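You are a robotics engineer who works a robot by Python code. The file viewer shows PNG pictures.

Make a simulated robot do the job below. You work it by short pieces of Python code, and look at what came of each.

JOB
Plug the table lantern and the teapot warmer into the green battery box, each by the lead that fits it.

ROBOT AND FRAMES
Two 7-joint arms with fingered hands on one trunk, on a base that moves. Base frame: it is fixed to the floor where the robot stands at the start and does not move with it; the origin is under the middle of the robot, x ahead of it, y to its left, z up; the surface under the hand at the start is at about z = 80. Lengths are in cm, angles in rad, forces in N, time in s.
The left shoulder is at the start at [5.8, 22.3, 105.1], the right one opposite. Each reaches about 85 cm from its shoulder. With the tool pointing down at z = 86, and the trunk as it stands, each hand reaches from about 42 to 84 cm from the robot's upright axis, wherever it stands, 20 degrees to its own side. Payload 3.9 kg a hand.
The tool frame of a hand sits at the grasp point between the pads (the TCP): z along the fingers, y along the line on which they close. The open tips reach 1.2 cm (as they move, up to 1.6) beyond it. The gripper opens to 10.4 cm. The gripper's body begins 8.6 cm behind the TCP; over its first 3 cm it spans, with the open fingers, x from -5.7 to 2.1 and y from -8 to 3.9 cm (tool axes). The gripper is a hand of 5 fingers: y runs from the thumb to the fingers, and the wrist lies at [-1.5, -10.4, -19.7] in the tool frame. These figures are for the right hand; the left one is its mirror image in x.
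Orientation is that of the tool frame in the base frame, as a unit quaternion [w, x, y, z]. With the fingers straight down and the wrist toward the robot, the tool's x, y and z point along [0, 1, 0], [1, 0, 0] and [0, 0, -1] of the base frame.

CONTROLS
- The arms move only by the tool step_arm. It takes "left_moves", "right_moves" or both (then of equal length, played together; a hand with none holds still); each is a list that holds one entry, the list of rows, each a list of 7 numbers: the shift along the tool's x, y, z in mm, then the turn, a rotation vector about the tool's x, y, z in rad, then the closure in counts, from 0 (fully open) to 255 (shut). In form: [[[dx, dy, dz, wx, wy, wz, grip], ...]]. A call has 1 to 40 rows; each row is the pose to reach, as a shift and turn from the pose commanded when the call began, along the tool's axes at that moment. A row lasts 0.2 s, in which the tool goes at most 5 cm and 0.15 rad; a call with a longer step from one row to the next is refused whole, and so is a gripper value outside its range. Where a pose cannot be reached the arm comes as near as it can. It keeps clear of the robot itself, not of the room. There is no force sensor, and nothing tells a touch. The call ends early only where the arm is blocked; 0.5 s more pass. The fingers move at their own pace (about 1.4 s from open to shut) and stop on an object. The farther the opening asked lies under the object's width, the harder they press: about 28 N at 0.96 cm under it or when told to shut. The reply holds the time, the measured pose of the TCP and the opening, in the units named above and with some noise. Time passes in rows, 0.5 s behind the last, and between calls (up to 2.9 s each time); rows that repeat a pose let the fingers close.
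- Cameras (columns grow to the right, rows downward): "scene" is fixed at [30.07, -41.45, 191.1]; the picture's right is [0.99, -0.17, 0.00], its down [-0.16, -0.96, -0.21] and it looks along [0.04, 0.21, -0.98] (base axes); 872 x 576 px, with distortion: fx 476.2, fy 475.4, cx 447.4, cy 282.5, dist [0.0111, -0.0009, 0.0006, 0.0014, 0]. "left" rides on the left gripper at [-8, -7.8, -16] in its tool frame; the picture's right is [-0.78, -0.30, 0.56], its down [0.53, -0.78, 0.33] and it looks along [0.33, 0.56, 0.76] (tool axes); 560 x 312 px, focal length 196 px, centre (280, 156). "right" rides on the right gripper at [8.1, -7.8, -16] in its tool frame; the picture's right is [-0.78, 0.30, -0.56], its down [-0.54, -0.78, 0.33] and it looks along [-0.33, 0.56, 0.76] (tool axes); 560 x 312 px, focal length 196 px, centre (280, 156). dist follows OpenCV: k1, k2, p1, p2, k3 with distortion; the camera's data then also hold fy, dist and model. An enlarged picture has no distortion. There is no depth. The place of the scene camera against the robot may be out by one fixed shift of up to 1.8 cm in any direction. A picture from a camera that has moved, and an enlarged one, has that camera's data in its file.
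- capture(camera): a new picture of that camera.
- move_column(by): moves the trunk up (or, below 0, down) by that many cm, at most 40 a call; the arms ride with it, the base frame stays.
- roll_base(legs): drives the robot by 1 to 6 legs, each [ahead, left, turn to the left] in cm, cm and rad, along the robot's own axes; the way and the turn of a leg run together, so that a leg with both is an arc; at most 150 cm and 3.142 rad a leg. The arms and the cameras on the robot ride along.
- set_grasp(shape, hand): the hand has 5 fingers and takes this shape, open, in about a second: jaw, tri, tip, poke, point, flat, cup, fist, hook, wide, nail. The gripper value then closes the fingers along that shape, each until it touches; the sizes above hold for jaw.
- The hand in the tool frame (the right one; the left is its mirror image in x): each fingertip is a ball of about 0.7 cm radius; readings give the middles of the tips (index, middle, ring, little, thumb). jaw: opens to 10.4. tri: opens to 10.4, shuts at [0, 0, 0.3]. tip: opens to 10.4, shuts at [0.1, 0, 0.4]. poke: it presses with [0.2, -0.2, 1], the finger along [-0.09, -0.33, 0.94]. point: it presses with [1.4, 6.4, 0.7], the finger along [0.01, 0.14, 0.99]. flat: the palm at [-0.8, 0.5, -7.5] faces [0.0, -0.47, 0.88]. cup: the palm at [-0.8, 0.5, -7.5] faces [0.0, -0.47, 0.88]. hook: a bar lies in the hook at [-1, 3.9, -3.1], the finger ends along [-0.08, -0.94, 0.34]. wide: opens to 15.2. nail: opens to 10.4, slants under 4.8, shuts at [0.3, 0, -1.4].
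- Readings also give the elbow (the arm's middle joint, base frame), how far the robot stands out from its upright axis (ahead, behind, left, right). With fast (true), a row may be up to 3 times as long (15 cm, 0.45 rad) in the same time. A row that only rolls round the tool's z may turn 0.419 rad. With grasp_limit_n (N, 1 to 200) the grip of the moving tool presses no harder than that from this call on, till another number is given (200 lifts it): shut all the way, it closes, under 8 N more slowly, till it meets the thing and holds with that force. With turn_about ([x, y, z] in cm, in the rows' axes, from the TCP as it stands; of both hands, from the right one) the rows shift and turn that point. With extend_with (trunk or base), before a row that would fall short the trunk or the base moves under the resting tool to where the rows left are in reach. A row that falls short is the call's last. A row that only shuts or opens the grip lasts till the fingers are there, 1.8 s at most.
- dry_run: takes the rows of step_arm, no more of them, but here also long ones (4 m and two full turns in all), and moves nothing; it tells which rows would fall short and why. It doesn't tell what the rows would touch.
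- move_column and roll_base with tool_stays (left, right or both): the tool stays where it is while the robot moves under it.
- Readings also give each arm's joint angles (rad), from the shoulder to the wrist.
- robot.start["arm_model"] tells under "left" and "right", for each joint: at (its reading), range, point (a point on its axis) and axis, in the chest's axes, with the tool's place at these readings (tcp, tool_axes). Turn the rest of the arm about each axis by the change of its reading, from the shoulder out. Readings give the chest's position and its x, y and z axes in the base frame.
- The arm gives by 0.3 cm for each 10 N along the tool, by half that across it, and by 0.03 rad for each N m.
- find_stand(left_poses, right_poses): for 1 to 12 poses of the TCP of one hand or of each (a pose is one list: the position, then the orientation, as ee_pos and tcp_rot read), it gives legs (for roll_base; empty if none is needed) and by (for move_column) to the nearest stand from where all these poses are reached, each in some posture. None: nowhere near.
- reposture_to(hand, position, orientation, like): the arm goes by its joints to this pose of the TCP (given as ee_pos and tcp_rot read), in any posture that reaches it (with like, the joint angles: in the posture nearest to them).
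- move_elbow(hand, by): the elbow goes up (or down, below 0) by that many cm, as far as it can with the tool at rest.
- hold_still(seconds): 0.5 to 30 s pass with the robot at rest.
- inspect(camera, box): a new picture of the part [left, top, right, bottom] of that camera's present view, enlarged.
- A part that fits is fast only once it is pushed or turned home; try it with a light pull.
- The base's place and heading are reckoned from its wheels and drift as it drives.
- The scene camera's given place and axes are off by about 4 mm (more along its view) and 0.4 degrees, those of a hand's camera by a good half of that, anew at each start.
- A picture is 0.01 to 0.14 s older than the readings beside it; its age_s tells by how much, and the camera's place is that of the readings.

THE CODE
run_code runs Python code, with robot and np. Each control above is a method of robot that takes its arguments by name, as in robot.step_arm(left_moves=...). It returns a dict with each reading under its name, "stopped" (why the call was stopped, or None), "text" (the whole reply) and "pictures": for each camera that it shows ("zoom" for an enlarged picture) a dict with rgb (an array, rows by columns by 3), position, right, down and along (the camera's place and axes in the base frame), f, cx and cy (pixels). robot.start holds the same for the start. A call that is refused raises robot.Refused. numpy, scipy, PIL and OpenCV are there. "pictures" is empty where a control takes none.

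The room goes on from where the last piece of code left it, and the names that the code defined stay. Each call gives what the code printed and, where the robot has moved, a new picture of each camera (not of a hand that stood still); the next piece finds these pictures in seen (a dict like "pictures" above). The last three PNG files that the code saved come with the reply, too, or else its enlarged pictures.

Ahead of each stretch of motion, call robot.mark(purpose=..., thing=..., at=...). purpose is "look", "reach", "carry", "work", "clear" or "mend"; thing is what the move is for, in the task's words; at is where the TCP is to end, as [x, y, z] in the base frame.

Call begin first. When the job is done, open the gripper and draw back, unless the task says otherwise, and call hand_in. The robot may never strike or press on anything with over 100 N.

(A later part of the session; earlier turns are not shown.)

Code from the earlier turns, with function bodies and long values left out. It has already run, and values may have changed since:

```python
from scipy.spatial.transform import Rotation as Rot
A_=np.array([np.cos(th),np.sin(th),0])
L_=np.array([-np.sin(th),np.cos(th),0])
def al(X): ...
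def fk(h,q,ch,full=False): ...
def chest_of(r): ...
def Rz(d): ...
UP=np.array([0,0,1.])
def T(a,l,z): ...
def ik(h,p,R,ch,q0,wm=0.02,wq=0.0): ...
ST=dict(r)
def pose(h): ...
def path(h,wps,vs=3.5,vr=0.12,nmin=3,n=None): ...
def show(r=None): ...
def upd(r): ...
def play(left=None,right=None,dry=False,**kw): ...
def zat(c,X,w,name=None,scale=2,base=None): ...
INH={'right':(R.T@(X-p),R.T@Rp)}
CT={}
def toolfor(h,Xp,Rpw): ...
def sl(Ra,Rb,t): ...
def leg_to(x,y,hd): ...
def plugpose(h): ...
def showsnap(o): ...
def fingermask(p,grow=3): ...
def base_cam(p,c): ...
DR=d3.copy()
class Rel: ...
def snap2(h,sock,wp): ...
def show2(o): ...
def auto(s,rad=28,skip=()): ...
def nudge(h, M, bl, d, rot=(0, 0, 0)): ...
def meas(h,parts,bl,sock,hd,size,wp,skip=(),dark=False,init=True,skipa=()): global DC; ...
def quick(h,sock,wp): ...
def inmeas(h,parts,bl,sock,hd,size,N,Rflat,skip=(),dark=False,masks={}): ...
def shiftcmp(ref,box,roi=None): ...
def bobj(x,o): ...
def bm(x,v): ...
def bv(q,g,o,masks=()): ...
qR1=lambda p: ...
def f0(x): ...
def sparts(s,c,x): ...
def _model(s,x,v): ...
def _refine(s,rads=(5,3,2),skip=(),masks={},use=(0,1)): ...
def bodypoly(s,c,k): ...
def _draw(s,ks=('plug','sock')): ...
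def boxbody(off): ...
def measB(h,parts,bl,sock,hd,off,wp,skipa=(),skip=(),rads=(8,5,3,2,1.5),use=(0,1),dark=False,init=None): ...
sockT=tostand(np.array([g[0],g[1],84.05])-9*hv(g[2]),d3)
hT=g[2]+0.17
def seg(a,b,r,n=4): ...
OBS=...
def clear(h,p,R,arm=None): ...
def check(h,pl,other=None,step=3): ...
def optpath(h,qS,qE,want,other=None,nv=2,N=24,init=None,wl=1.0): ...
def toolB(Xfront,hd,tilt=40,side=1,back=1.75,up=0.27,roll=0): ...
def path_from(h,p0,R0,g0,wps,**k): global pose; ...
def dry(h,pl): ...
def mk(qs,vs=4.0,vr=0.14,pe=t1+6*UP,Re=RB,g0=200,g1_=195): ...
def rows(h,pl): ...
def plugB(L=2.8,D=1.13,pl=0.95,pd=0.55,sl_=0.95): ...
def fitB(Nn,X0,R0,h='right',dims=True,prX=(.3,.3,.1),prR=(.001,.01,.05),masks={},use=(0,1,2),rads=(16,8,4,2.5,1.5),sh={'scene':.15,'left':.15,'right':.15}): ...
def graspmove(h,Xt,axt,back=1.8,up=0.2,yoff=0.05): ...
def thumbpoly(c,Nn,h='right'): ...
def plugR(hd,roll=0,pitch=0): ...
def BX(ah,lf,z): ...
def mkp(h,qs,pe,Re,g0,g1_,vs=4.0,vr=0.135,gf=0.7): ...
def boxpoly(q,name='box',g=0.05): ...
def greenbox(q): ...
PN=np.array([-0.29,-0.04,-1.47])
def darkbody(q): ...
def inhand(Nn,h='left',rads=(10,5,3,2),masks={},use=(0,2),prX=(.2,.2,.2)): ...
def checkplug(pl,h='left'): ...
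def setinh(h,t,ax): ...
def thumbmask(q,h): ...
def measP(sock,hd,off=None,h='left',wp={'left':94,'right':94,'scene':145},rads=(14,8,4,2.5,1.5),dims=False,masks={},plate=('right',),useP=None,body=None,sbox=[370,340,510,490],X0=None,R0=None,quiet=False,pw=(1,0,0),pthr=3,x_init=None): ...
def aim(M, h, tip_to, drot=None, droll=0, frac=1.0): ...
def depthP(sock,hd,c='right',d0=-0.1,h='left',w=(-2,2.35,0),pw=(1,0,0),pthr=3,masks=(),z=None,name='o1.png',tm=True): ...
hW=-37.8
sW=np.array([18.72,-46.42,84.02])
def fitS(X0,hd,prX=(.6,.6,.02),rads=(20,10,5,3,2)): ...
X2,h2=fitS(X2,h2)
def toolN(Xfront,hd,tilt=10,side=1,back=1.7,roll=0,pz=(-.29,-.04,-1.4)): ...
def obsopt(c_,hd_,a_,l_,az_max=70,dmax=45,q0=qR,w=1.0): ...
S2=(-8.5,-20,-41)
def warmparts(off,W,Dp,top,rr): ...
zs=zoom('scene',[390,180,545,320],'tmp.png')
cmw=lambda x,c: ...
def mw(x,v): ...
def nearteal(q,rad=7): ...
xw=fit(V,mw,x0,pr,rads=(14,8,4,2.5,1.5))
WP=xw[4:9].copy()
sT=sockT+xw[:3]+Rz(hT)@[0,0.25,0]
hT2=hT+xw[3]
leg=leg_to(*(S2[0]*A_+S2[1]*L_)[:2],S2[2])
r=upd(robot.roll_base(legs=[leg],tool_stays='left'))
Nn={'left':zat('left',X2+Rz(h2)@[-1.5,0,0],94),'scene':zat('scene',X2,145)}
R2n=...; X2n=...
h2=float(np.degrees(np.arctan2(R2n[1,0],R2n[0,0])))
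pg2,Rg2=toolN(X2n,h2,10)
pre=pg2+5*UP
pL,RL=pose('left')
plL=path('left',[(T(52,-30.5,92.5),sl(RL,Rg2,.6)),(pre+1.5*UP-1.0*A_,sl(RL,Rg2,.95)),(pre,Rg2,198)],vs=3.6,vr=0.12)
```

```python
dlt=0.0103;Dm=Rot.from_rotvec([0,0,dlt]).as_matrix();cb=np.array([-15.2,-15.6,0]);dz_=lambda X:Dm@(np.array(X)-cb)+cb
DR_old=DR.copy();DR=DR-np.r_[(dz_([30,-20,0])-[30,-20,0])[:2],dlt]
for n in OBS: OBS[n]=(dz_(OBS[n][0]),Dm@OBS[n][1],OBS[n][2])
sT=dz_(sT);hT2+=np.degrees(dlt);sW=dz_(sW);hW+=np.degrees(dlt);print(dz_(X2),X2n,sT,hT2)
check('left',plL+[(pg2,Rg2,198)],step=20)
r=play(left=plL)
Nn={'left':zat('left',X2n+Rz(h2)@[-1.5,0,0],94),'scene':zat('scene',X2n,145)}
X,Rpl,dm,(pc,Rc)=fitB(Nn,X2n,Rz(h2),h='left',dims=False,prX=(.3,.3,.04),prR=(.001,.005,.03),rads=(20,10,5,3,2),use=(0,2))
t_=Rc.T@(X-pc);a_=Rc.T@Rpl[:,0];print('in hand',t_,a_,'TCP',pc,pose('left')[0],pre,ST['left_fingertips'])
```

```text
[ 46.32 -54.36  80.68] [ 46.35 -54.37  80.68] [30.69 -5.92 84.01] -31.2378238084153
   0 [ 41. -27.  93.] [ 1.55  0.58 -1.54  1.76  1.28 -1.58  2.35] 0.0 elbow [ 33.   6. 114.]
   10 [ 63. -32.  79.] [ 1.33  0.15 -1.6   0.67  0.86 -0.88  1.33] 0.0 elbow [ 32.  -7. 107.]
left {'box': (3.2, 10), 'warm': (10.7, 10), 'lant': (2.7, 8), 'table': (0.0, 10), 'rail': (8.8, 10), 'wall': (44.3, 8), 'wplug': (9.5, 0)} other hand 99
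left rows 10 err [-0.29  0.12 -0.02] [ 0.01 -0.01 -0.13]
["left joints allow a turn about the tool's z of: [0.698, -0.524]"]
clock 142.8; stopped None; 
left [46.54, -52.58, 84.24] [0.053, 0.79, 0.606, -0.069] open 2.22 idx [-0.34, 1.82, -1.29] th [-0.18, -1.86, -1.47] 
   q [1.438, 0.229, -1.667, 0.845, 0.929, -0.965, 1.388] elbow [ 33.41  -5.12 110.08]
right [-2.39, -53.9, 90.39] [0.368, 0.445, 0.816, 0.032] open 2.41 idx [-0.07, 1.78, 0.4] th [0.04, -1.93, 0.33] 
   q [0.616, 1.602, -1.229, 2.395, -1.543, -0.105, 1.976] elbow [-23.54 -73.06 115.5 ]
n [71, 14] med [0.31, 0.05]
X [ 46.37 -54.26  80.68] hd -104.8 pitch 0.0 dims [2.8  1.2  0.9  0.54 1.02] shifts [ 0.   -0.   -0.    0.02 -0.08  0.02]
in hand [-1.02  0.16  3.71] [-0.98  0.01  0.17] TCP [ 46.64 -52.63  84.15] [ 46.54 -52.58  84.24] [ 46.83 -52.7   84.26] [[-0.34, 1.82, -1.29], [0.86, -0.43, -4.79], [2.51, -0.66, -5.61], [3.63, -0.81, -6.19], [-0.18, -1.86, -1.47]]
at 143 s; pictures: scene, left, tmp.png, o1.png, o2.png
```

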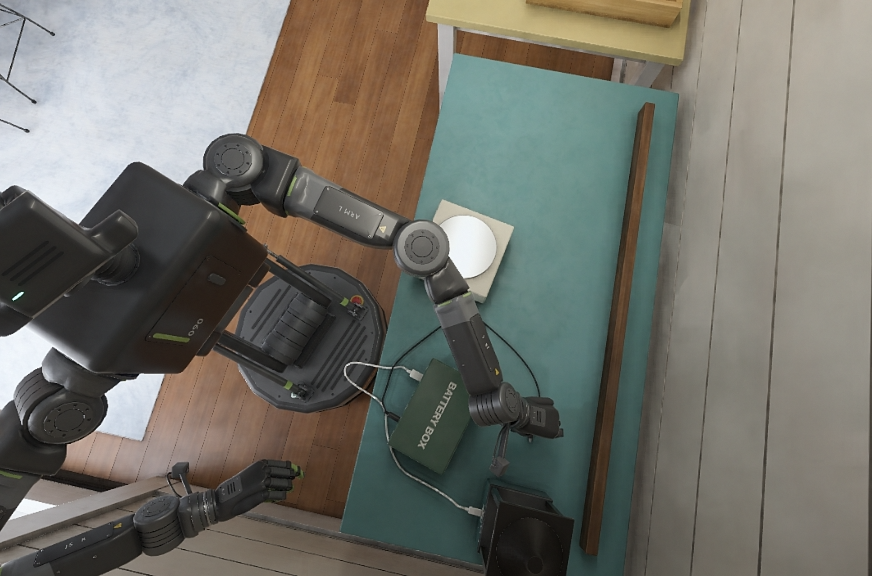

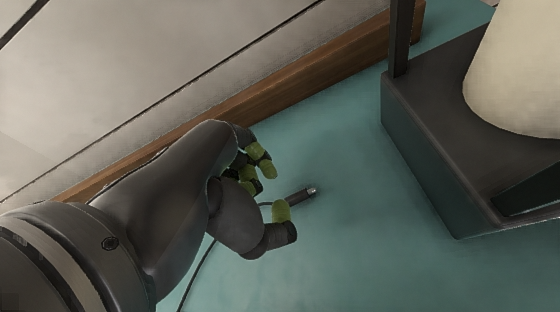

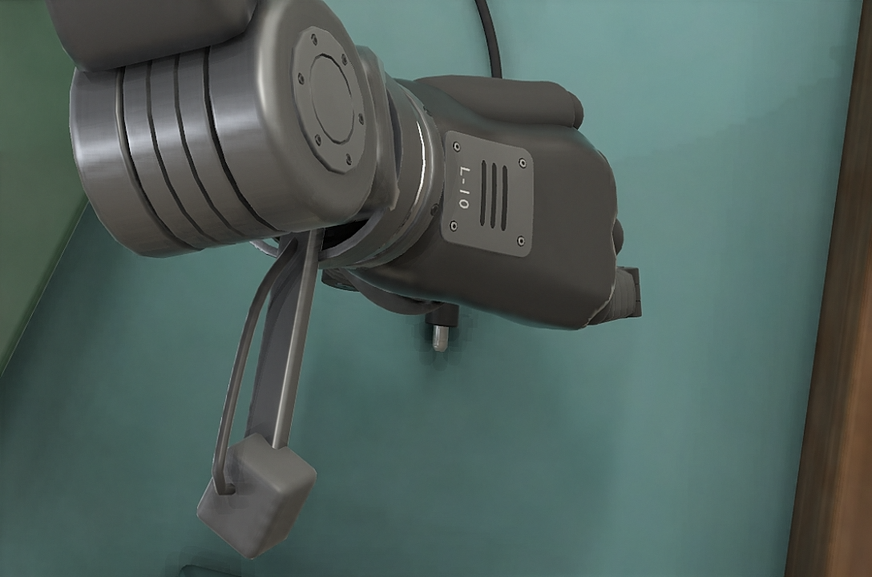

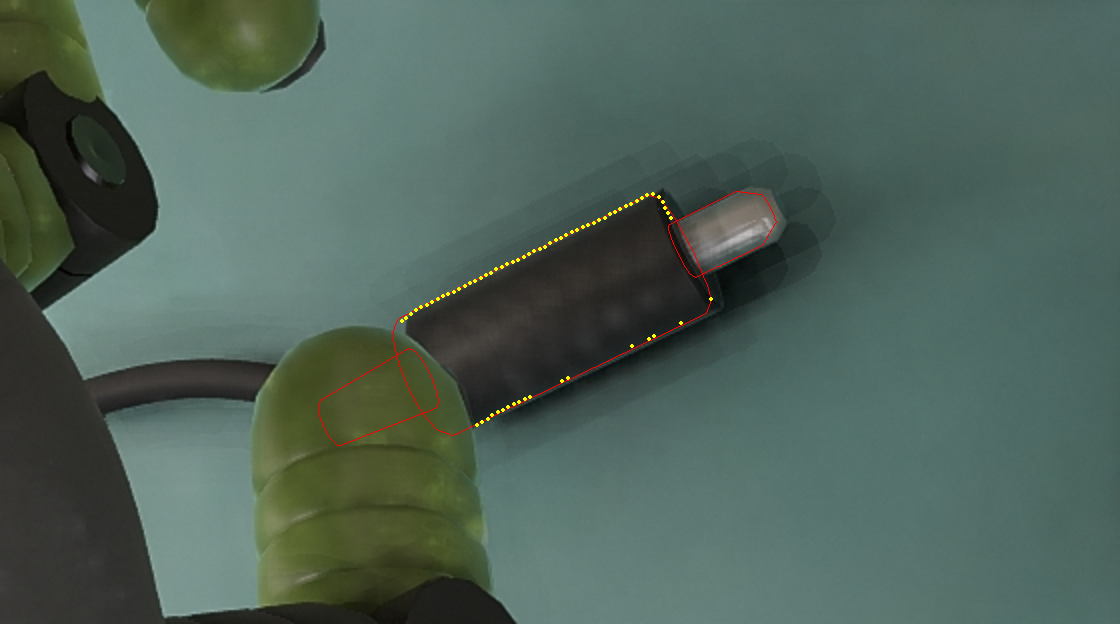

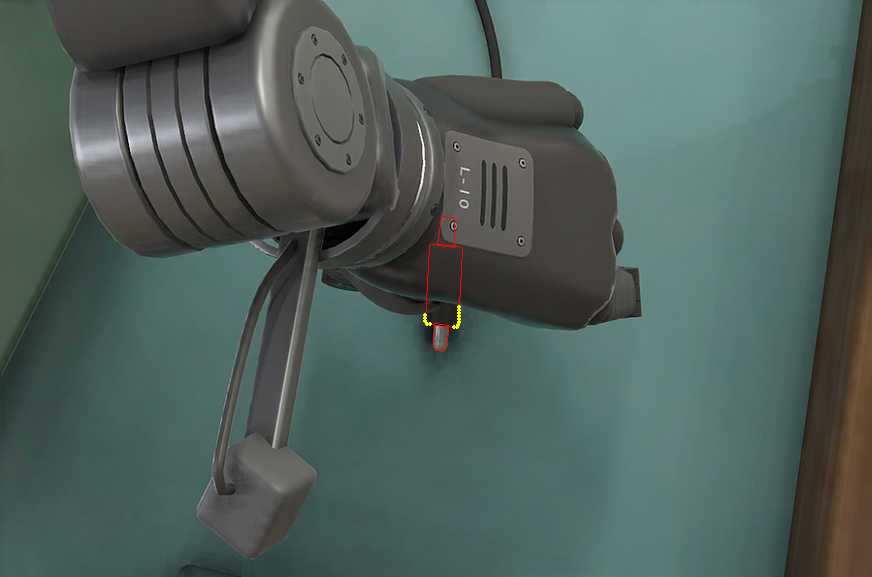

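```python
pL,RL=pose('left');ptrue=(pL+pc)/2
Xp=X+Rz(h2)@[0.12,0,0]+(ptrue-pc)*[1,1,0]
tgt=Xp-Rz(h2)@[1.75,0,0];tgt[2]=80.58
d=tgt-(ptrue+RL@PN);print(d,ptrue+d)
d[2]=79.14-ptrue[2]
pl=path('left',[(pL+d*[.9,.9,.75],RL,198),(pL+d,RL,198)],vs=1.3)
pl+=[(pL+d,RL,255)]
r=play(left=pl,grasp_limit_n=5)
print(ST['left_fingertips'])
Nn={'left':zat('left',X2n+Rz(h2)@[-1.2,0,0],94,'l.png')}
X,Rpl,dm,(pc,Rc)=fitB(Nn,Xp,Rz(h2),h='left',dims=False,prX=(.2,.2,.04),prR=(.001,.01,.03),rads=(14,8,4,2),use=(0,2))
t_=Rc.T@(X-pc);a_=Rc.T@Rpl[:,0];print('in hand',t_,a_,pc)
for k in(0,4): print(k,Rpl.T@(pc+Rc@np.array(ST['left_fingertips'][k])-X))
```

```text
[ 0.2  -0.04 -5.11] [ 46.79 -52.64  79.08]
left rows 7 err [ 0.27 -0.15  0.04] [-0.23  0.11 -0.  ]
["left joints allow a turn about the tool's z of: [0.524, -0.349]"]
clock 145.2; stopped None; 
left [47.01, -52.77, 79.22] [0.054, 0.79, 0.606, -0.071] open 1.27 idx [-0.38, 1.23, -1.32] th [-0.21, -1.4, -1.45] 
   q [1.349, 0.161, -1.656, 0.682, 0.902, -0.86, 1.351] elbow [ 32.14  -6.91 107.14]
right [-2.42, -53.9, 90.38] [0.368, 0.446, 0.815, 0.033] open 2.41 idx [-0.07, 1.78, 0.4] th [0.04, -1.93, 0.33] 
   q [0.616, 1.6, -1.229, 2.395, -1.543, -0.105, 1.974] elbow [-23.54 -73.06 115.5 ]
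[[-0.38, 1.23, -1.32], [0.86, -0.39, -4.71], [2.51, -0.66, -5.61], [3.63, -0.81, -6.19], [-0.21, -1.4, -1.45]]
n [76] med [0.7]
X [ 46.4  -54.47  80.68] hd -103.8 pitch 0.1 dims [2.8  1.2  0.9  0.54 1.02] shifts [-0.  0. -0.]
in hand [-1.93 -0.14 -1.07] [-0.98  0.02  0.17] [ 46.98 -52.85  79.29]
0 [-1.53  1.41 -0.02]
4 [-1.79 -1.22  0.07]
at 145 s; pictures: scene, left, l.png, o1.png
```

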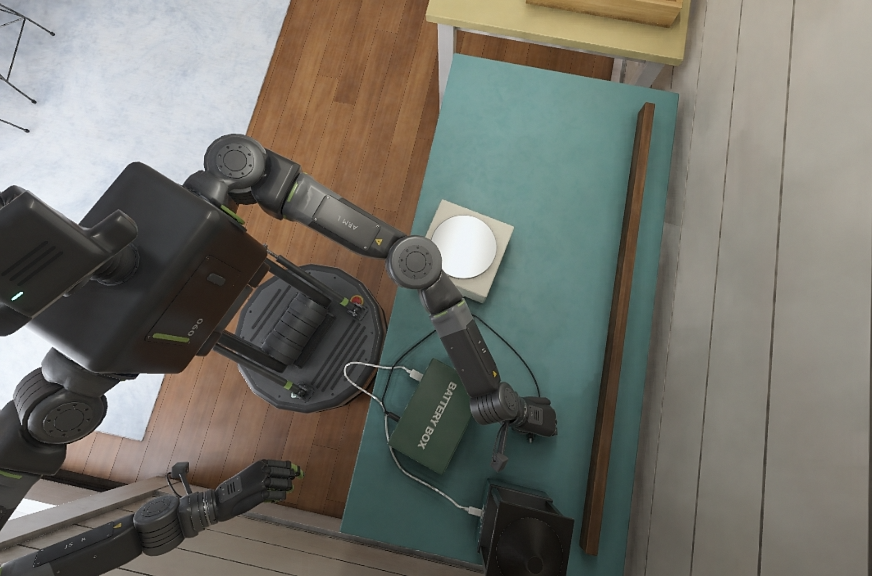

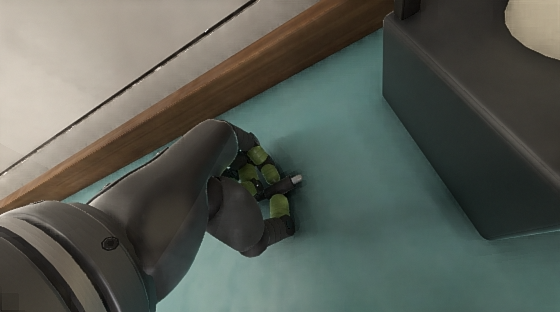

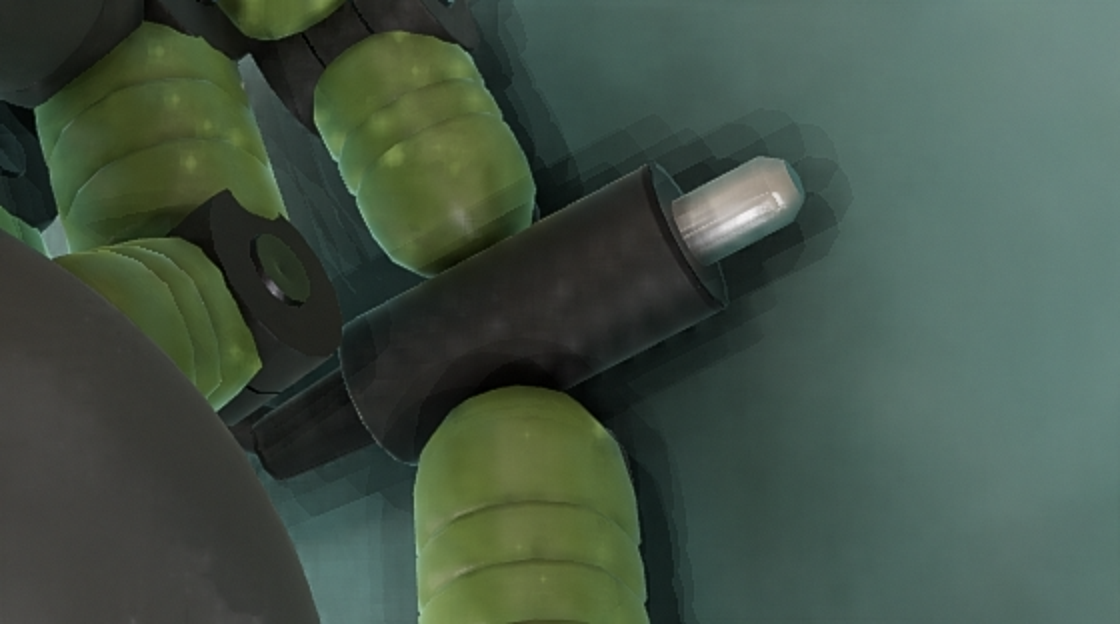

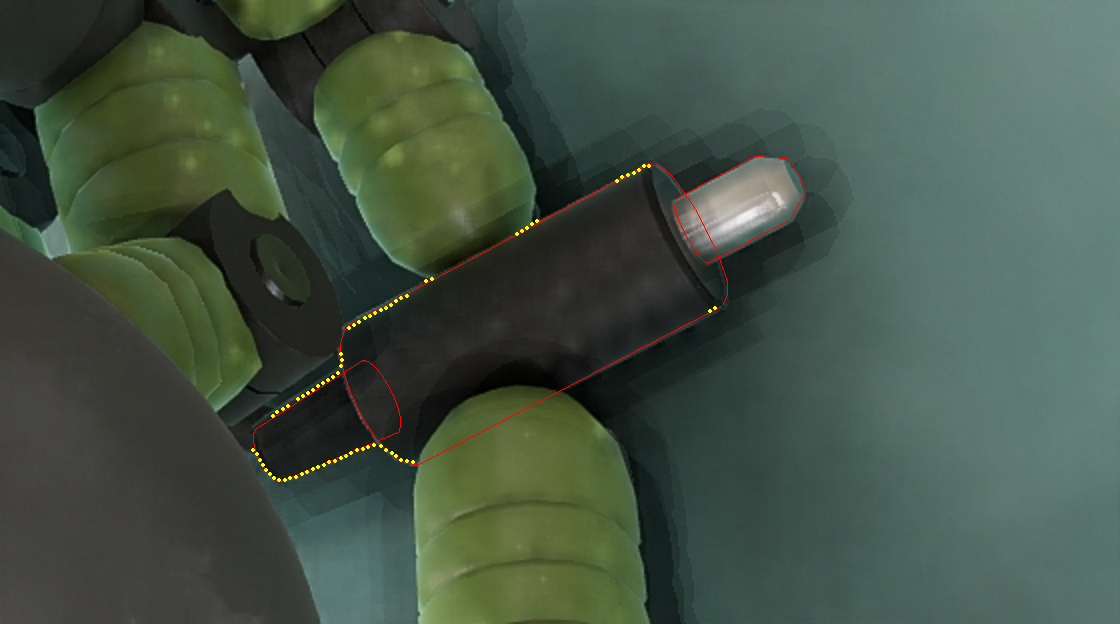

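```python
INH['left']=(t_,Rc.T@Rpl)
pL,RL=pose('left');bk=-Rz(h2)@[1,0,0]
pl=[(pL+z*UP+b*bk,RL,255) for z,b in((.5,0),(1.3,.05),(2.1,.2),(2.9,.5),(3.4,.8))]
robot.mark(purpose='carry',thing='black lead, second plug to the teapot warmer',at=[float(v) for v in toolN(sT-Rz(hT2)@[2,0,0],hT2,10,roll=48)[0]])
r=play(left=pl)
print(ST['left_fingertips'])
Xc,Rcp=plugpose('left')
Nn={'left':zat('left',Xc-1.2*Rcp[:,0],94,'l.png')}
inhand(Nn)
ch=chest_of(ST);sockT_old=sockT.copy();sockT=sT.copy();hT_old=hT;hT=hT2
qR=np.array(ST['right_joint angles']);bb=np.array(ST['robot x, y, heading']);ab=al(np.r_[bb[:2],0])
for azm,dm_ in((75,66),(73,56),(72,50)): qo=obsopt(ch,np.degrees(bb[2]),ab[0],ab[1],azm,dm_,q0=qR)
```

```text
left rows 5 err [-0.02 -0.12  0.06] [ 0.16 -0.02 -0.  ]
["left joints allow a turn about the tool's z of: [0.698, -0.524]"]
clock 147.5; stopped None; 
left [47.2, -52.12, 82.68] [0.053, 0.79, 0.606, -0.07] open 0.76 idx [-0.3, 0.9, -1.42] th [-0.3, -1.35, -1.49] 
   q [1.417, 0.229, -1.681, 0.815, 0.932, -0.925, 1.381] elbow [ 32.9   -5.29 109.4 ]
right [-2.35, -54.1, 90.31] [0.368, 0.445, 0.816, 0.032] open 2.41 idx [-0.07, 1.78, 0.4] th [0.04, -1.93, 0.33] 
   q [0.618, 1.602, -1.227, 2.396, -1.541, -0.105, 1.976] elbow [-23.08 -73.1  115.64]
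[[-0.3, 0.9, -1.42], [0.87, -0.32, -5.71], [2.52, -0.62, -6.41], [3.63, -0.53, -6.84], [-0.3, -1.35, -1.49]]
n [121] med [0.49]
X [ 46.55 -53.85  84.02] hd -106.4 pitch 1.4 dims [2.8  1.2  0.9  0.54 1.02] shifts [-0. -0.  0.]
in hand [-1.96 -0.28 -1.14] [-0.99 -0.02  0.15]
0 [-1.71  1.15  0.03]
4 [-1.67 -1.1   0.09]
(np.float64(-8.504775639225798), np.float64(-20.1132839518173), np.float64(-40.73729923380153)) cost 0.18 [ 0.51  1.05 -1.1   2.24 -1.51 -0.07  1.98] tcp [ 25. -37.  91.] cam [  6. -41.  92.] px [147.  45.] az 72 el 9 d 54 body 4.0 {'wall': 8.0}
(np.float64(-8.504775639225798), np.float64(-20.1132839518173), np.float64(-40.73729923380153)) cost 0.18 [ 0.49  1.06 -1.06  2.28 -1.57 -0.15  2.01] tcp [ 25. -37.  94.] cam [  6. -41.  93.] px [113.  45.] az 72 el 10 d 53 body 4.0 {'wall': 8.0}
(np.float64(-8.504775639225798), np.float64(-20.1132839518173), np.float64(-40.73729923380153)) cost 0.22 [ 0.65  0.97 -1.23  2.3  -1.57 -0.25  1.92] tcp [ 26. -32.  98.] cam [  7. -37.  94.] px [90. 75.] az 71 el 11 d 50 body 4.0 {'wall': 8.4}
at 148 s; pictures: scene, left, l.png, o1.png
```

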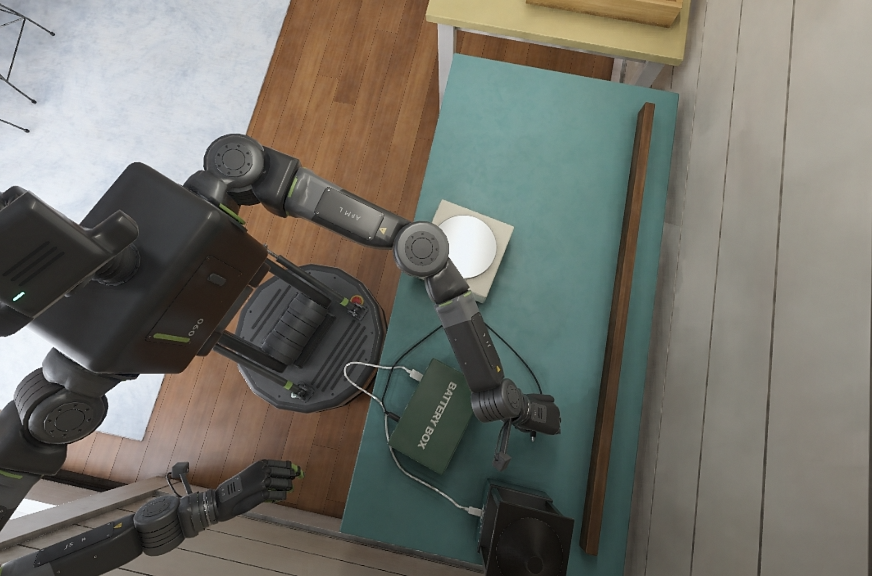

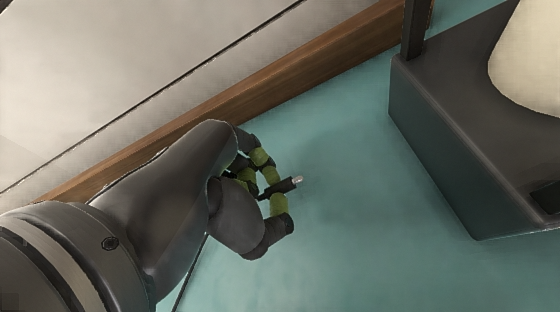

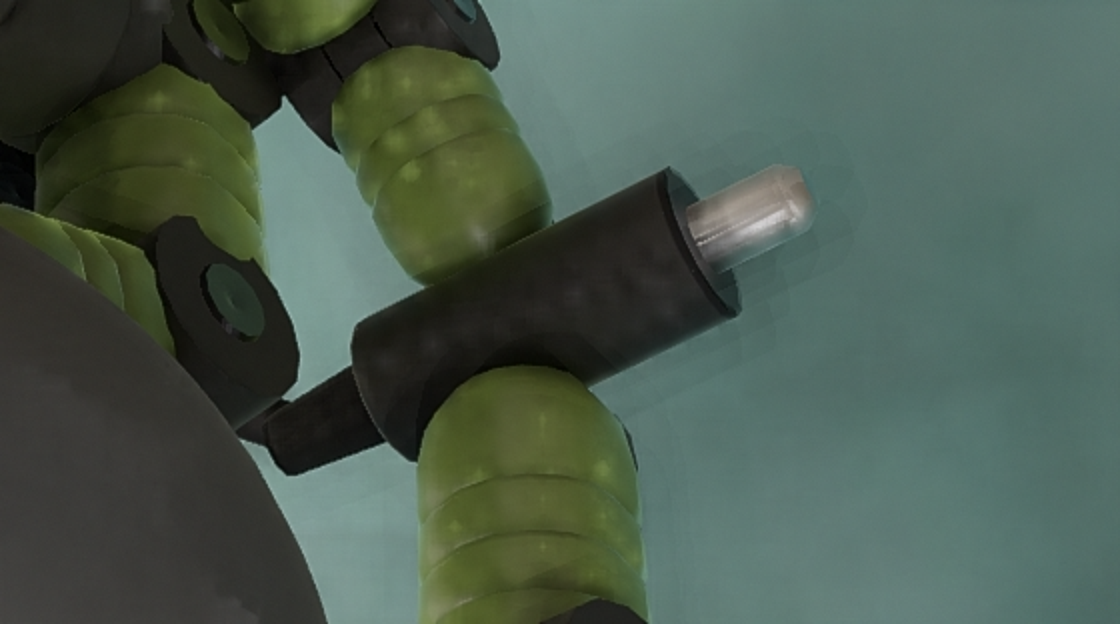

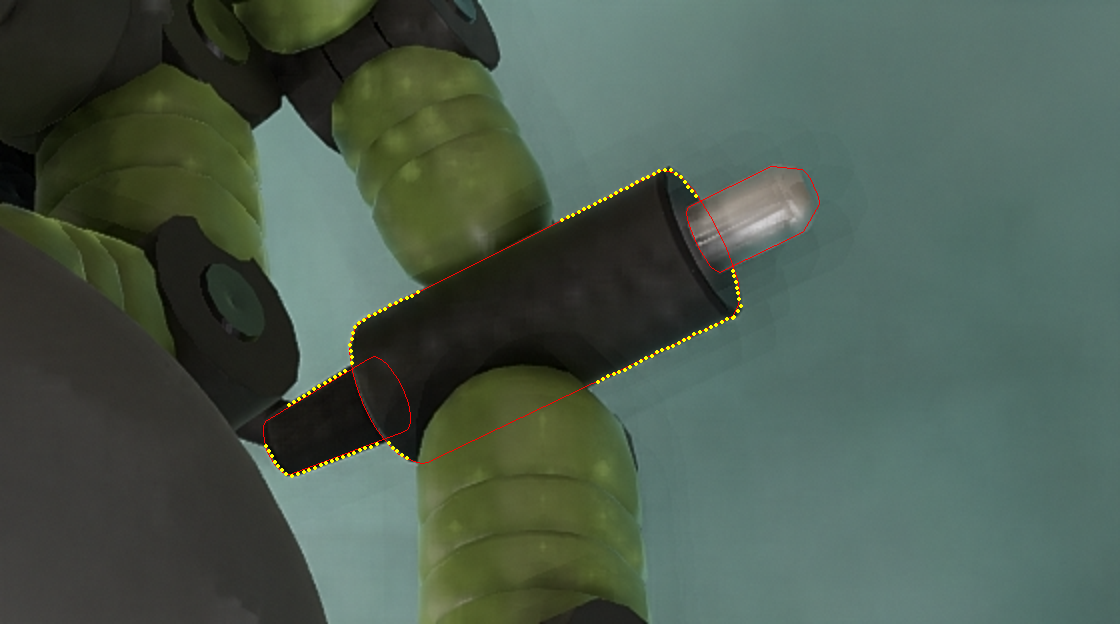

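```python
fT=Rz(hT)@[1,0,0];lT=Rz(hT)@[0,1,0]
def TX(ah,lf,z): return np.r_[(sT+ah*fT+lf*lT)[:2],z]
OBS['warm']=(TX(9.03,0,84.25),Rz(hT),np.array([9.05,9.1,4.25]))
X0_,R0_=plugpose('left');print(Rz(-hT)@(X0_-sT),INH['left'][1]@np.eye(3))
ROLL=49
wp=[(T(59.5,-27,87.3),-102,3),(TX(17,-20,89),-90,14),(TX(6,-17,89.3),-72,30),(TX(-4,-12.5,88.5),-52,46),(TX(-7,-5,86.3),-38,56),(TX(-5,-0.8,84.6),hT-1,53),(TX(-2.1,0,84.1),hT,ROLL)]
W2=[toolfor('left',X,plugR(hd,rl)) for X,hd,rl in wp]
plC=path('left',W2,vs=2.8,vr=0.11)
qo=np.array([0.6,1.0,-1.2,2.28,-1.56,-0.25,1.95]);pRo,RRo=fk('right',qo,ch)
c=pRo+RRo@CT['right'][0];dd=sT-c;dc_=CT['right'][1].T@(RRo.T@dd);dA=Rz(-hT)@dd
print(al(pRo).round(),'cam',al(c).round(),'px',(np.array([280,156])+196*dc_[:2]/dc_[2]).round(),'dist %.0f az %.0f'%(np.linalg.norm(dd),np.degrees(np.arctan2(dA[1],dA[0]))))
plR=mkp('right',[qR,qo],pRo,RRo,200,200,vs=2.5,vr=.08)
print(len(plC),len(plR));check('left',plC,plR,step=2);checkplug(plC);print(dry('left',plC+[toolfor('left',sT+fT,plugR(hT,ROLL))+(255,)]));check('right',plR);print(dry('right',plR))
for (p_,R_) in W2[3:]:
    c=p_+R_@CT['left'][0];dc_=CT['left'][1].T@(R_.T@(sT-c));print('left cam',Rz(-hT)@(c-sT),(np.array([280,156])+196*dc_[:2]/dc_[2]).round())
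```

```text
[ 38.29 -32.69   0.14] [[-0.99 -0.02 -0.15]
 [-0.02  1.    0.  ]
 [ 0.15  0.   -0.99]]
[ 26. -34.  96.] cam [  7. -39.  93.] px [93. 57.] dist 51 az 72
26 10
   0 [ 63. -31.  83.] [ 1.41  0.25 -1.65  0.85  0.91 -0.95  1.38] 0.0 elbow [ 33.  -4. 109.]
   2 [ 61. -27.  85.] [ 1.43  0.41 -1.6   1.11  0.88 -1.1   1.46] 0.0 elbow [ 34.   1. 110.]
   4 [ 58. -23.  86.] [ 1.42  0.55 -1.56  1.33  0.88 -1.22  1.54] 0.0 elbow [ 33.   6. 110.]
   6 [ 53. -20.  87.] [ 1.41  0.68 -1.53  1.57  0.9  -1.33  1.65] 0.0 elbow [ 32.  10. 111.]
   8 [ 48. -17.  87.] [ 1.4   0.8  -1.52  1.79  0.93 -1.43  1.78] 0.0 elbow [ 31.  13. 111.]
   10 [ 43. -15.  88.] [ 1.39  0.9  -1.52  1.98  0.98 -1.49  1.92] 0.0 elbow [ 30.  16. 111.]
   12 [ 38. -13.  88.] [ 1.38  1.   -1.51  2.12  1.09 -1.52  2.1 ] 0.0 elbow [ 28.  19. 112.]
   14 [ 32. -11.  88.] [ 1.35  1.12 -1.5   2.26  1.2  -1.5   2.27] 0.0 elbow [ 26.  22. 112.]
   16 [27. -9. 88.] [ 1.28  1.29 -1.48  2.43  1.24 -1.4   2.45] 0.0 elbow [ 21.  26. 113.]
   18 [23. -6. 87.] [ 1.17  1.5  -1.48  2.49  1.32 -1.21  2.46] 1.4 elbow [ 16.  30. 114.]
   20 [21. -1. 86.] [ 1.05  1.81 -1.56  2.49  1.38 -0.9   2.31] 0.9 elbow [  7.  32. 119.]
   22 [22.  4. 84.] [ 0.97  1.94 -1.64  2.42  1.41 -0.71  2.24] 0.0 elbow [  4.  33. 122.]
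   24 [26.  5. 83.] [ 0.96  1.86 -1.57  2.33  1.36 -0.77  2.34] 0.0 elbow [  6.  32. 121.]
   25 [27.  5. 83.] [ 0.95  1.84 -1.55  2.32  1.35 -0.79  2.36] 0.0 elbow [  7.  32. 120.]
left {'box': (2.3, 4), 'warm': (-0.7, 16), 'lant': (4.0, 0), 'table': (1.0, 25), 'rail': (9.4, 0), 'wall': (45.6, 0), 'wplug': (10.5, 9)} other hand 18.5
plug {'table': (3.4, 25), 'box': (3.4, 6), 'warm': (1.1, 25)}
left hand would fall short: row 19, 20, 21 (row 19: joint 4 at its end (1 is at the shoulder); short by 2.1 cm and 0.087 rad; another posture of the arm reaches the last pose; with extend_with the robot looks for a place from which the rows are in reach)
   0 [ 18. -51.  90.] [ 0.61  1.58 -1.22  2.38 -1.59 -0.11  2.02] 0.1 elbow [-23. -73. 115.]
   3 [ 21. -45.  91.] [ 0.6   1.37 -1.2   2.35 -1.59 -0.15  2.01] 0.0 elbow [-19. -73. 109.]
   6 [ 24. -39.  94.] [ 0.59  1.15 -1.19  2.31 -1.57 -0.21  1.97] 0.0 elbow [-15. -72. 104.]
   9 [ 26. -34.  96.] [ 0.59  1.   -1.18  2.28 -1.56 -0.24  1.95] 0.0 elbow [-12. -70. 100.]
right {'box': (10.6, 7), 'warm': (30.9, 9), 'lant': (30.2, 9), 'table': (12.4, 5), 'rail': (53.7, 9), 'wall': (5.2, 2), 'wplug': (16.2, 9)} other hand 99
every row is in reach
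left cam [ 1.82 -8.26 20.65] [225.  58.]
left cam [-2.06  3.22 17.16] [327.  81.]
left cam [-0.92  7.08 15.9 ] [341. 145.]
left cam [ 1.84  6.86 15.91] [316. 171.]
at 148 s; pictures: scene
```

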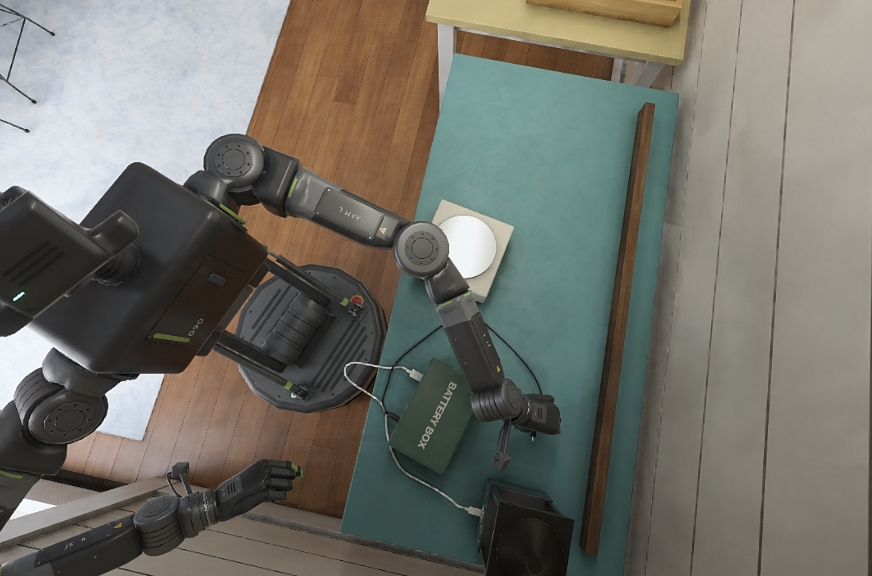

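```python
print(robot.start['chest position'],robot.start['chest axes'],robot.start.get('trunk travel left (down, up)'))
bb=np.array(ST['robot x, y, heading']);Rb=Rz(np.degrees(bb[2]));print(Rb.T@(ch[0]-np.r_[bb[:2],0]),Rb.T@ch[1])
wp=[(T(59.5,-27,89),-101,3),(TX(17,-21,89),-86,14),(TX(6,-19.5,88),-62,27),(TX(-3,-17,87),-38,38),(TX(-5,-9,86),hT,44),(TX(-4.5,-2,84.6),hT,47),(TX(-2.1,0,84.1),hT,47)]
W2=[toolfor('left',X,plugR(hd,rl)) for X,hd,rl in wp]
plC=path('left',W2,vs=2.8,vr=0.11)
for dz,dx in((0,0),(6,0),(8,-1)):
    c_=(ch[0]+dz*UP+dx*Rb[:,0],ch[1]);q=np.array(ST['left_joint angles']);mx=0;me=0;mn={}
    for p_,R_,g in plC:
        q,e,P,mg=ik('left',p_,R_,c_,q,wq=.03);mx=max(mx,q[3]);me=max(me,e);o=clear('left',p_,R_,P)[0]
        for n in o: mn[n]=min(mn.get(n,99),round(o[n],1))
    print(dz,dx,'max q4 %.2f err %.1f'%(mx,me),q,mn)
```

```text
[1.84, -0.09, 105.65] [[0.9858, 0.0002, -0.1677], [0.0, 1.0, 0.0014], [0.1677, -0.0013, 0.9858]] [-17.5, 21.6]
[ -1.32   0.13 116.23] [[ 1.   -0.    0.05]
 [ 0.    1.   -0.  ]
 [-0.05  0.    1.  ]]
0 0 max q4 2.49 err 3.8 [ 0.62  1.85 -1.27  2.33  1.3  -0.74  2.45] {'box': 2.7, 'warm': 2.1, 'lant': 3.9, 'table': 1.2, 'rail': 9.5, 'wall': 45.5, 'wplug': 9.3}
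6 0 max q4 2.49 err 0.4 [ 0.32  1.71 -1.14  2.22  1.1  -0.62  2.58] {'box': 2.7, 'warm': 2.1, 'lant': 3.9, 'table': 1.2, 'rail': 9.5, 'wall': 45.5, 'wplug': 9.3}
8 -1 max q4 2.43 err 0.1 [ 0.33  1.64 -1.15  2.16  1.08 -0.64  2.57] {'box': 2.7, 'warm': 2.1, 'lant': 3.9, 'table': 1.2, 'rail': 9.5, 'wall': 45.5, 'wplug': 9.3}
at 148 s; pictures: none, as the robot has not moved
```

```python
r=upd(robot.move_column(by=9));show(r);print(r['text'].split('\n')[-5:]);print(ST['left_fingertips'])
Xc,Rcp=plugpose('left')
Nn={'left':zat('left',Xc-1.2*Rcp[:,0],94,'l.png')}
inhand(Nn)
ch=chest_of(ST);qR=np.array(ST['right_joint angles'])
for azm,dm_ in((75,66),(72,52)): qo=obsopt(ch,np.degrees(bb[2]),ab[0],ab[1],azm,dm_,q0=qR)
```

```text
clock 149.2; stopped None; 
left [47.17, -52.01, 91.5] [0.053, 0.79, 0.606, -0.07] open 0.75 idx [-0.4, 0.98, -1.28] th [-0.3, -1.35, -1.49] 
   q [1.115, 0.098, -0.871, 0.684, 0.361, -1.054, 1.042] elbow [ 29.16  -7.75 112.16]
right [-2.31, -54.09, 99.37] [0.368, 0.446, 0.815, 0.031] open 2.41 idx [-0.07, 1.78, 0.4] th [0.04, -1.93, 0.33] 
   q [0.527, 1.564, -1.155, 2.356, -1.539, -0.073, 1.984] elbow [-23.75 -72.6  124.22]
['trunk travel left (down, up): [-36.7, 2.4]', 'robot x, y, heading: [-15.22, -15.65, -0.711]', 'stands out: [76.0, 32.0, 31.7, 62.0]', 'chest position: [-17.11, -13.87, 125.34]', 'chest axes: [[0.7586, -0.6515, -0.0042], [0.6515, 0.7586, 0.0016], [0.0021, -0.0039, 1.0]]']
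[[-0.4, 0.98, -1.28], [0.87, -0.32, -5.71], [2.53, -0.53, -6.33], [3.63, -0.53, -6.84], [-0.3, -1.35, -1.49]]
n [123] med [0.29]
X [ 46.46 -53.68  92.87] hd -104.8 pitch 2.5 dims [2.8  1.2  0.9  0.54 1.02] shifts [0. 0. 0.]
in hand [-2.   -0.26 -1.2 ] [-0.99  0.01  0.13]
0 [-1.59  1.25 -0.13]
4 [-1.73 -1.08  0.06]
(np.float64(-8.504775639225798), np.float64(-20.1132839518173), np.float64(-40.73729923380153)) cost 0.61 [ 0.17  1.31 -1.24  2.27 -1.36 -0.06  2.  ] tcp [  7. -40.  86.] cam [ -9. -43.  97.] px [233.  44.] az 61 el 12 d 64 body 3.6 {'wall': 7.1}
(np.float64(-8.504775639225798), np.float64(-20.1132839518173), np.float64(-40.73729923380153)) cost 0.30 [ 0.56  0.92 -1.25  2.13 -1.21 -0.17  1.98] tcp [ 26. -33.  97.] cam [  7. -38. 101.] px [ 90. 110.] az 71 el 19 d 52 body 4.0 {}
at 149 s; pictures: scene, right, left, l.png, o1.png
```

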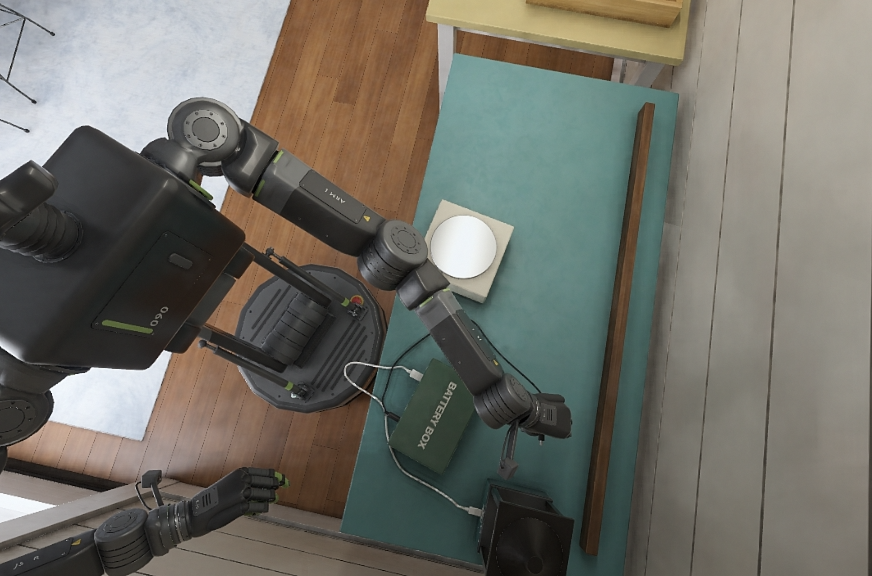

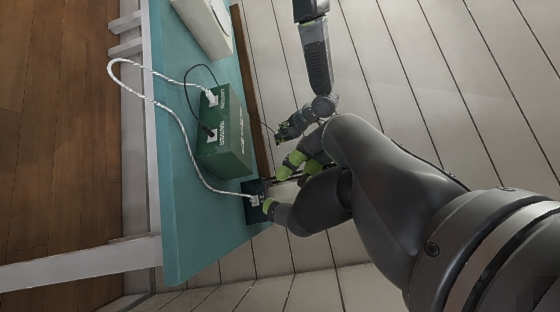

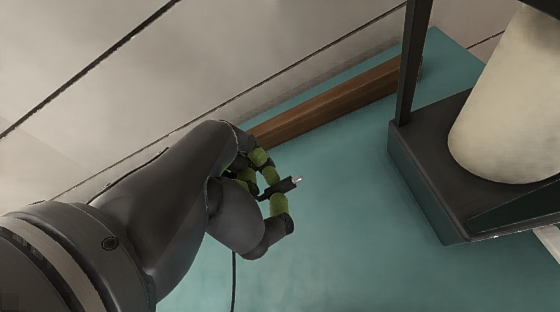

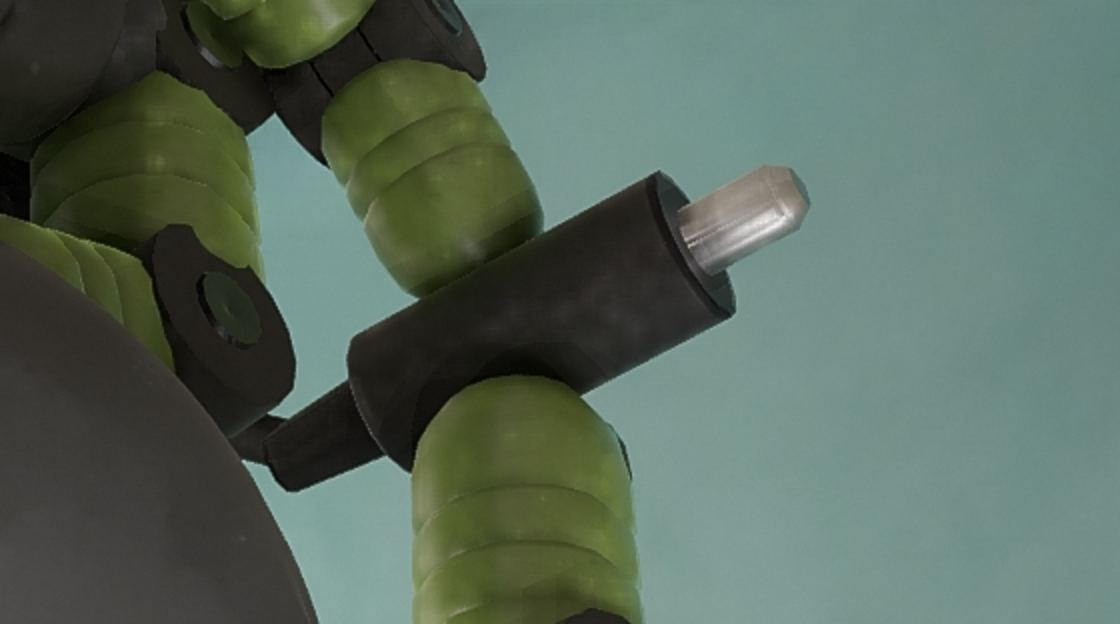

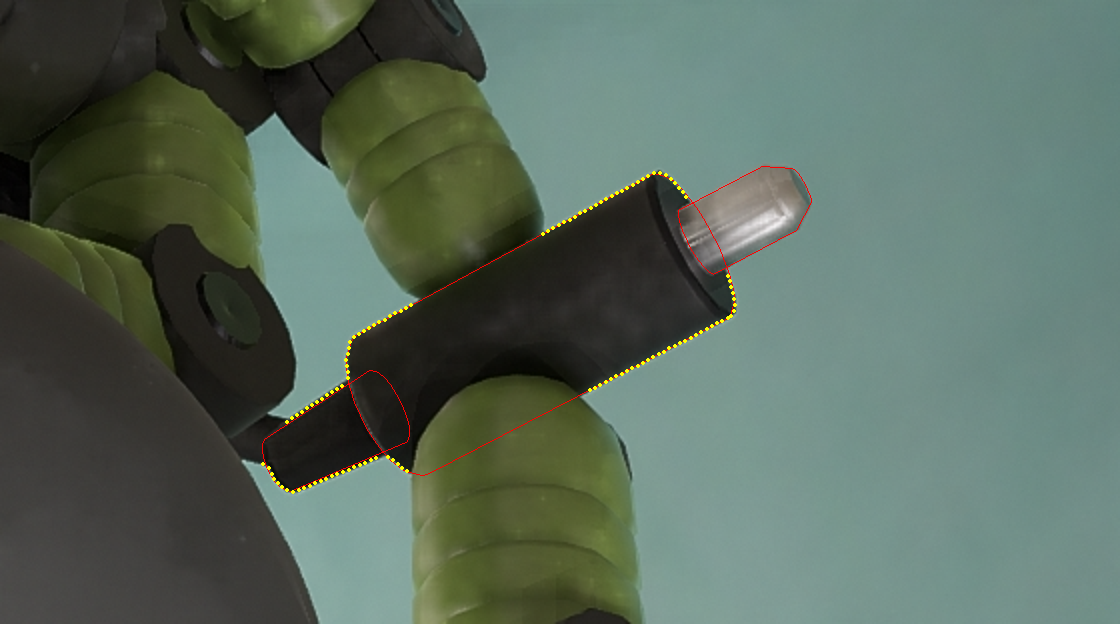

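```python
for azm,dm_ in((66,58),(68,54)): qo=obsopt(ch,np.degrees(bb[2]),ab[0],ab[1],azm,dm_,q0=qR)
pR,RR=pose('right')
for d,yaw,pit in(((2,12,-5),10,0),((3,14,-6),12,0),((5,15,-6),16,0)):
    p=pR+d[0]*A_+d[1]*L_+d[2]*UP;R=Rz(yaw)@RR;c=p+R@CT['right'][0];dd=sT-c;dc_=CT['right'][1].T@(R.T@dd);dA=Rz(-hT)@dd
    q_,e,P,mg=ik('right',p,R,ch,qR,wq=.02);o,Ph,rad=clear('right',p,R,P);B=(Ph-np.r_[bb[:2],0])@Rb;db=(np.linalg.norm(np.maximum(np.abs(B[:-2,:2])-[13,16],0),axis=1)-rad[:-2]).min()
    print(d,yaw,al(p).round(),'cam',al(c).round(),'px',(np.array([280,156])+196*dc_[:2]/dc_[2]).round(),'dist %.0f az %.0f'%(np.linalg.norm(dd),np.degrees(np.arctan2(dA[1],dA[0]))),q_,round(mg,2),'body %.1f'%db,round(o['wall'],1),dry('right',path('right',[(p,R)]))[:80])
wp=[(T(57.5,-25,92),-99,5),(TX(17,-21,90.5),-84,15),(TX(6,-19.5,88.8),-61,28),(TX(-3,-17,87.2),-38,38),(TX(-5,-9,86),hT,44),(TX(-4.5,-2,84.6),hT,47),(TX(-2.1,0,84.1),hT,47)]
W2=[toolfor('left',X,plugR(hd,rl)) for X,hd,rl in wp]
plC=path('left',W2,vs=2.8,vr=0.11);print(len(plC));check('left',plC,step=3);checkplug(plC);print(dry('left',plC+[toolfor('left',sT+fT,plugR(hT,47))+(255,)]))
for (p_,R_) in W2[3:]:
    c=p_+R_@CT['left'][0];dc_=CT['left'][1].T@(R_.T@(sT-c));print('left cam',Rz(-hT)@(c-sT),(np.array([280,156])+196*dc_[:2]/dc_[2]).round())
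```

```text
(np.float64(-8.504775639225798), np.float64(-20.1132839518173), np.float64(-40.73729923380153)) cost 1.74 [ 0.38  1.13 -1.25  2.15 -1.7   0.01  1.82] tcp [ 17. -40.  87.] cam [ -1. -45.  92.] px [253.  45.] az 68 el 8 d 61 body 3.2 {'wall': 8.0}
(np.float64(-8.504775639225798), np.float64(-20.1132839518173), np.float64(-40.73729923380153)) cost 0.68 [ 0.57  0.61 -1.26  2.04 -1.48 -0.14  2.01] tcp [ 28. -22. 101.] cam [ 10. -29. 101.] px [ 90. 168.] az 69 el 22 d 44 body 3.7 {}
(2, 12, -5) 10 [ 19. -39.  94.] cam [  1. -44.  98.] px [222.  33.] dist 59 az 69 [ 1.1   1.16 -1.9   2.32 -0.75 -0.28  1.07] 0.19 body 2.4 5.3 every row is in reach
(3, 14, -6) 12 [ 20. -37.  93.] cam [  2. -42.  97.] px [227.  40.] dist 57 az 69 [ 0.12  0.93 -0.75  2.28 -2.21  0.4   2.26] 0.23 body 1.6 12.0 every row is in reach
(5, 15, -6) 16 [ 22. -36.  93.] cam [  5. -43.  97.] px [228.  48.] dist 57 az 71 [ 0.34  0.94 -0.94  2.21 -2.09  0.36  2.2 ] 0.31 body 3.6 10.6 every row is in reach
26
   0 [ 63. -31.  91.] [ 1.11  0.12 -0.89  0.72  0.37 -1.08  1.06] 0.0 elbow [ 29.  -7. 112.]
   3 [ 58. -24.  91.] [ 0.97  0.34 -0.89  1.13  0.41 -1.31  1.18] 0.0 elbow [ 28.   1. 109.]
   6 [ 52. -20.  90.] [ 0.85  0.51 -0.89  1.47  0.48 -1.5   1.38] 0.0 elbow [ 27.   7. 107.]
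   9 [ 44. -17.  89.] [ 0.76  0.66 -0.93  1.78  0.57 -1.65  1.67] 0.0 elbow [ 25.  12. 107.]
   12 [ 35. -15.  88.] [ 0.66  0.78 -0.97  2.01  0.7  -1.71  2.1 ] 0.0 elbow [ 22.  16. 107.]
   15 [ 28. -13.  87.] [ 0.51  0.9  -0.98  2.23  0.75 -1.67  2.53] 0.0 elbow [ 19.  20. 107.]
   18 [ 23. -10.  86.] [ 0.2   1.05 -0.84  2.38  0.71 -1.51  2.8 ] 0.0 elbow [ 14.  25. 108.]
   21 [22. -1. 84.] [-0.14  1.47 -0.7   2.35  0.78 -0.93  2.84] 0.0 elbow [ 12.  31. 121.]
   24 [26.  5. 83.] [-0.12  1.62 -0.79  2.14  1.03 -0.61  2.59] 0.0 elbow [ 12.  31. 125.]
   25 [27.  5. 83.] [-0.1   1.61 -0.79  2.12  1.07 -0.62  2.55] 0.0 elbow [ 12.  31. 125.]
left {'box': (4.8, 4), 'warm': (2.2, 16), 'lant': (4.1, 0), 'table': (1.1, 25), 'rail': (14.0, 0), 'wall': (45.7, 0), 'wplug': (9.8, 12)} other hand 99
plug {'box': (4.5, 6), 'warm': (1.1, 25), 'table': (3.4, 25)}
every row is in reach
left cam [  1.39 -13.96  20.  ] [218.  19.]
left cam [-1.   -3.73 18.34] [292.  60.]
left cam [-0.5   4.12 16.64] [328. 135.]
left cam [ 1.9   6.12 16.14] [315. 170.]
at 149 s; pictures: scene
```

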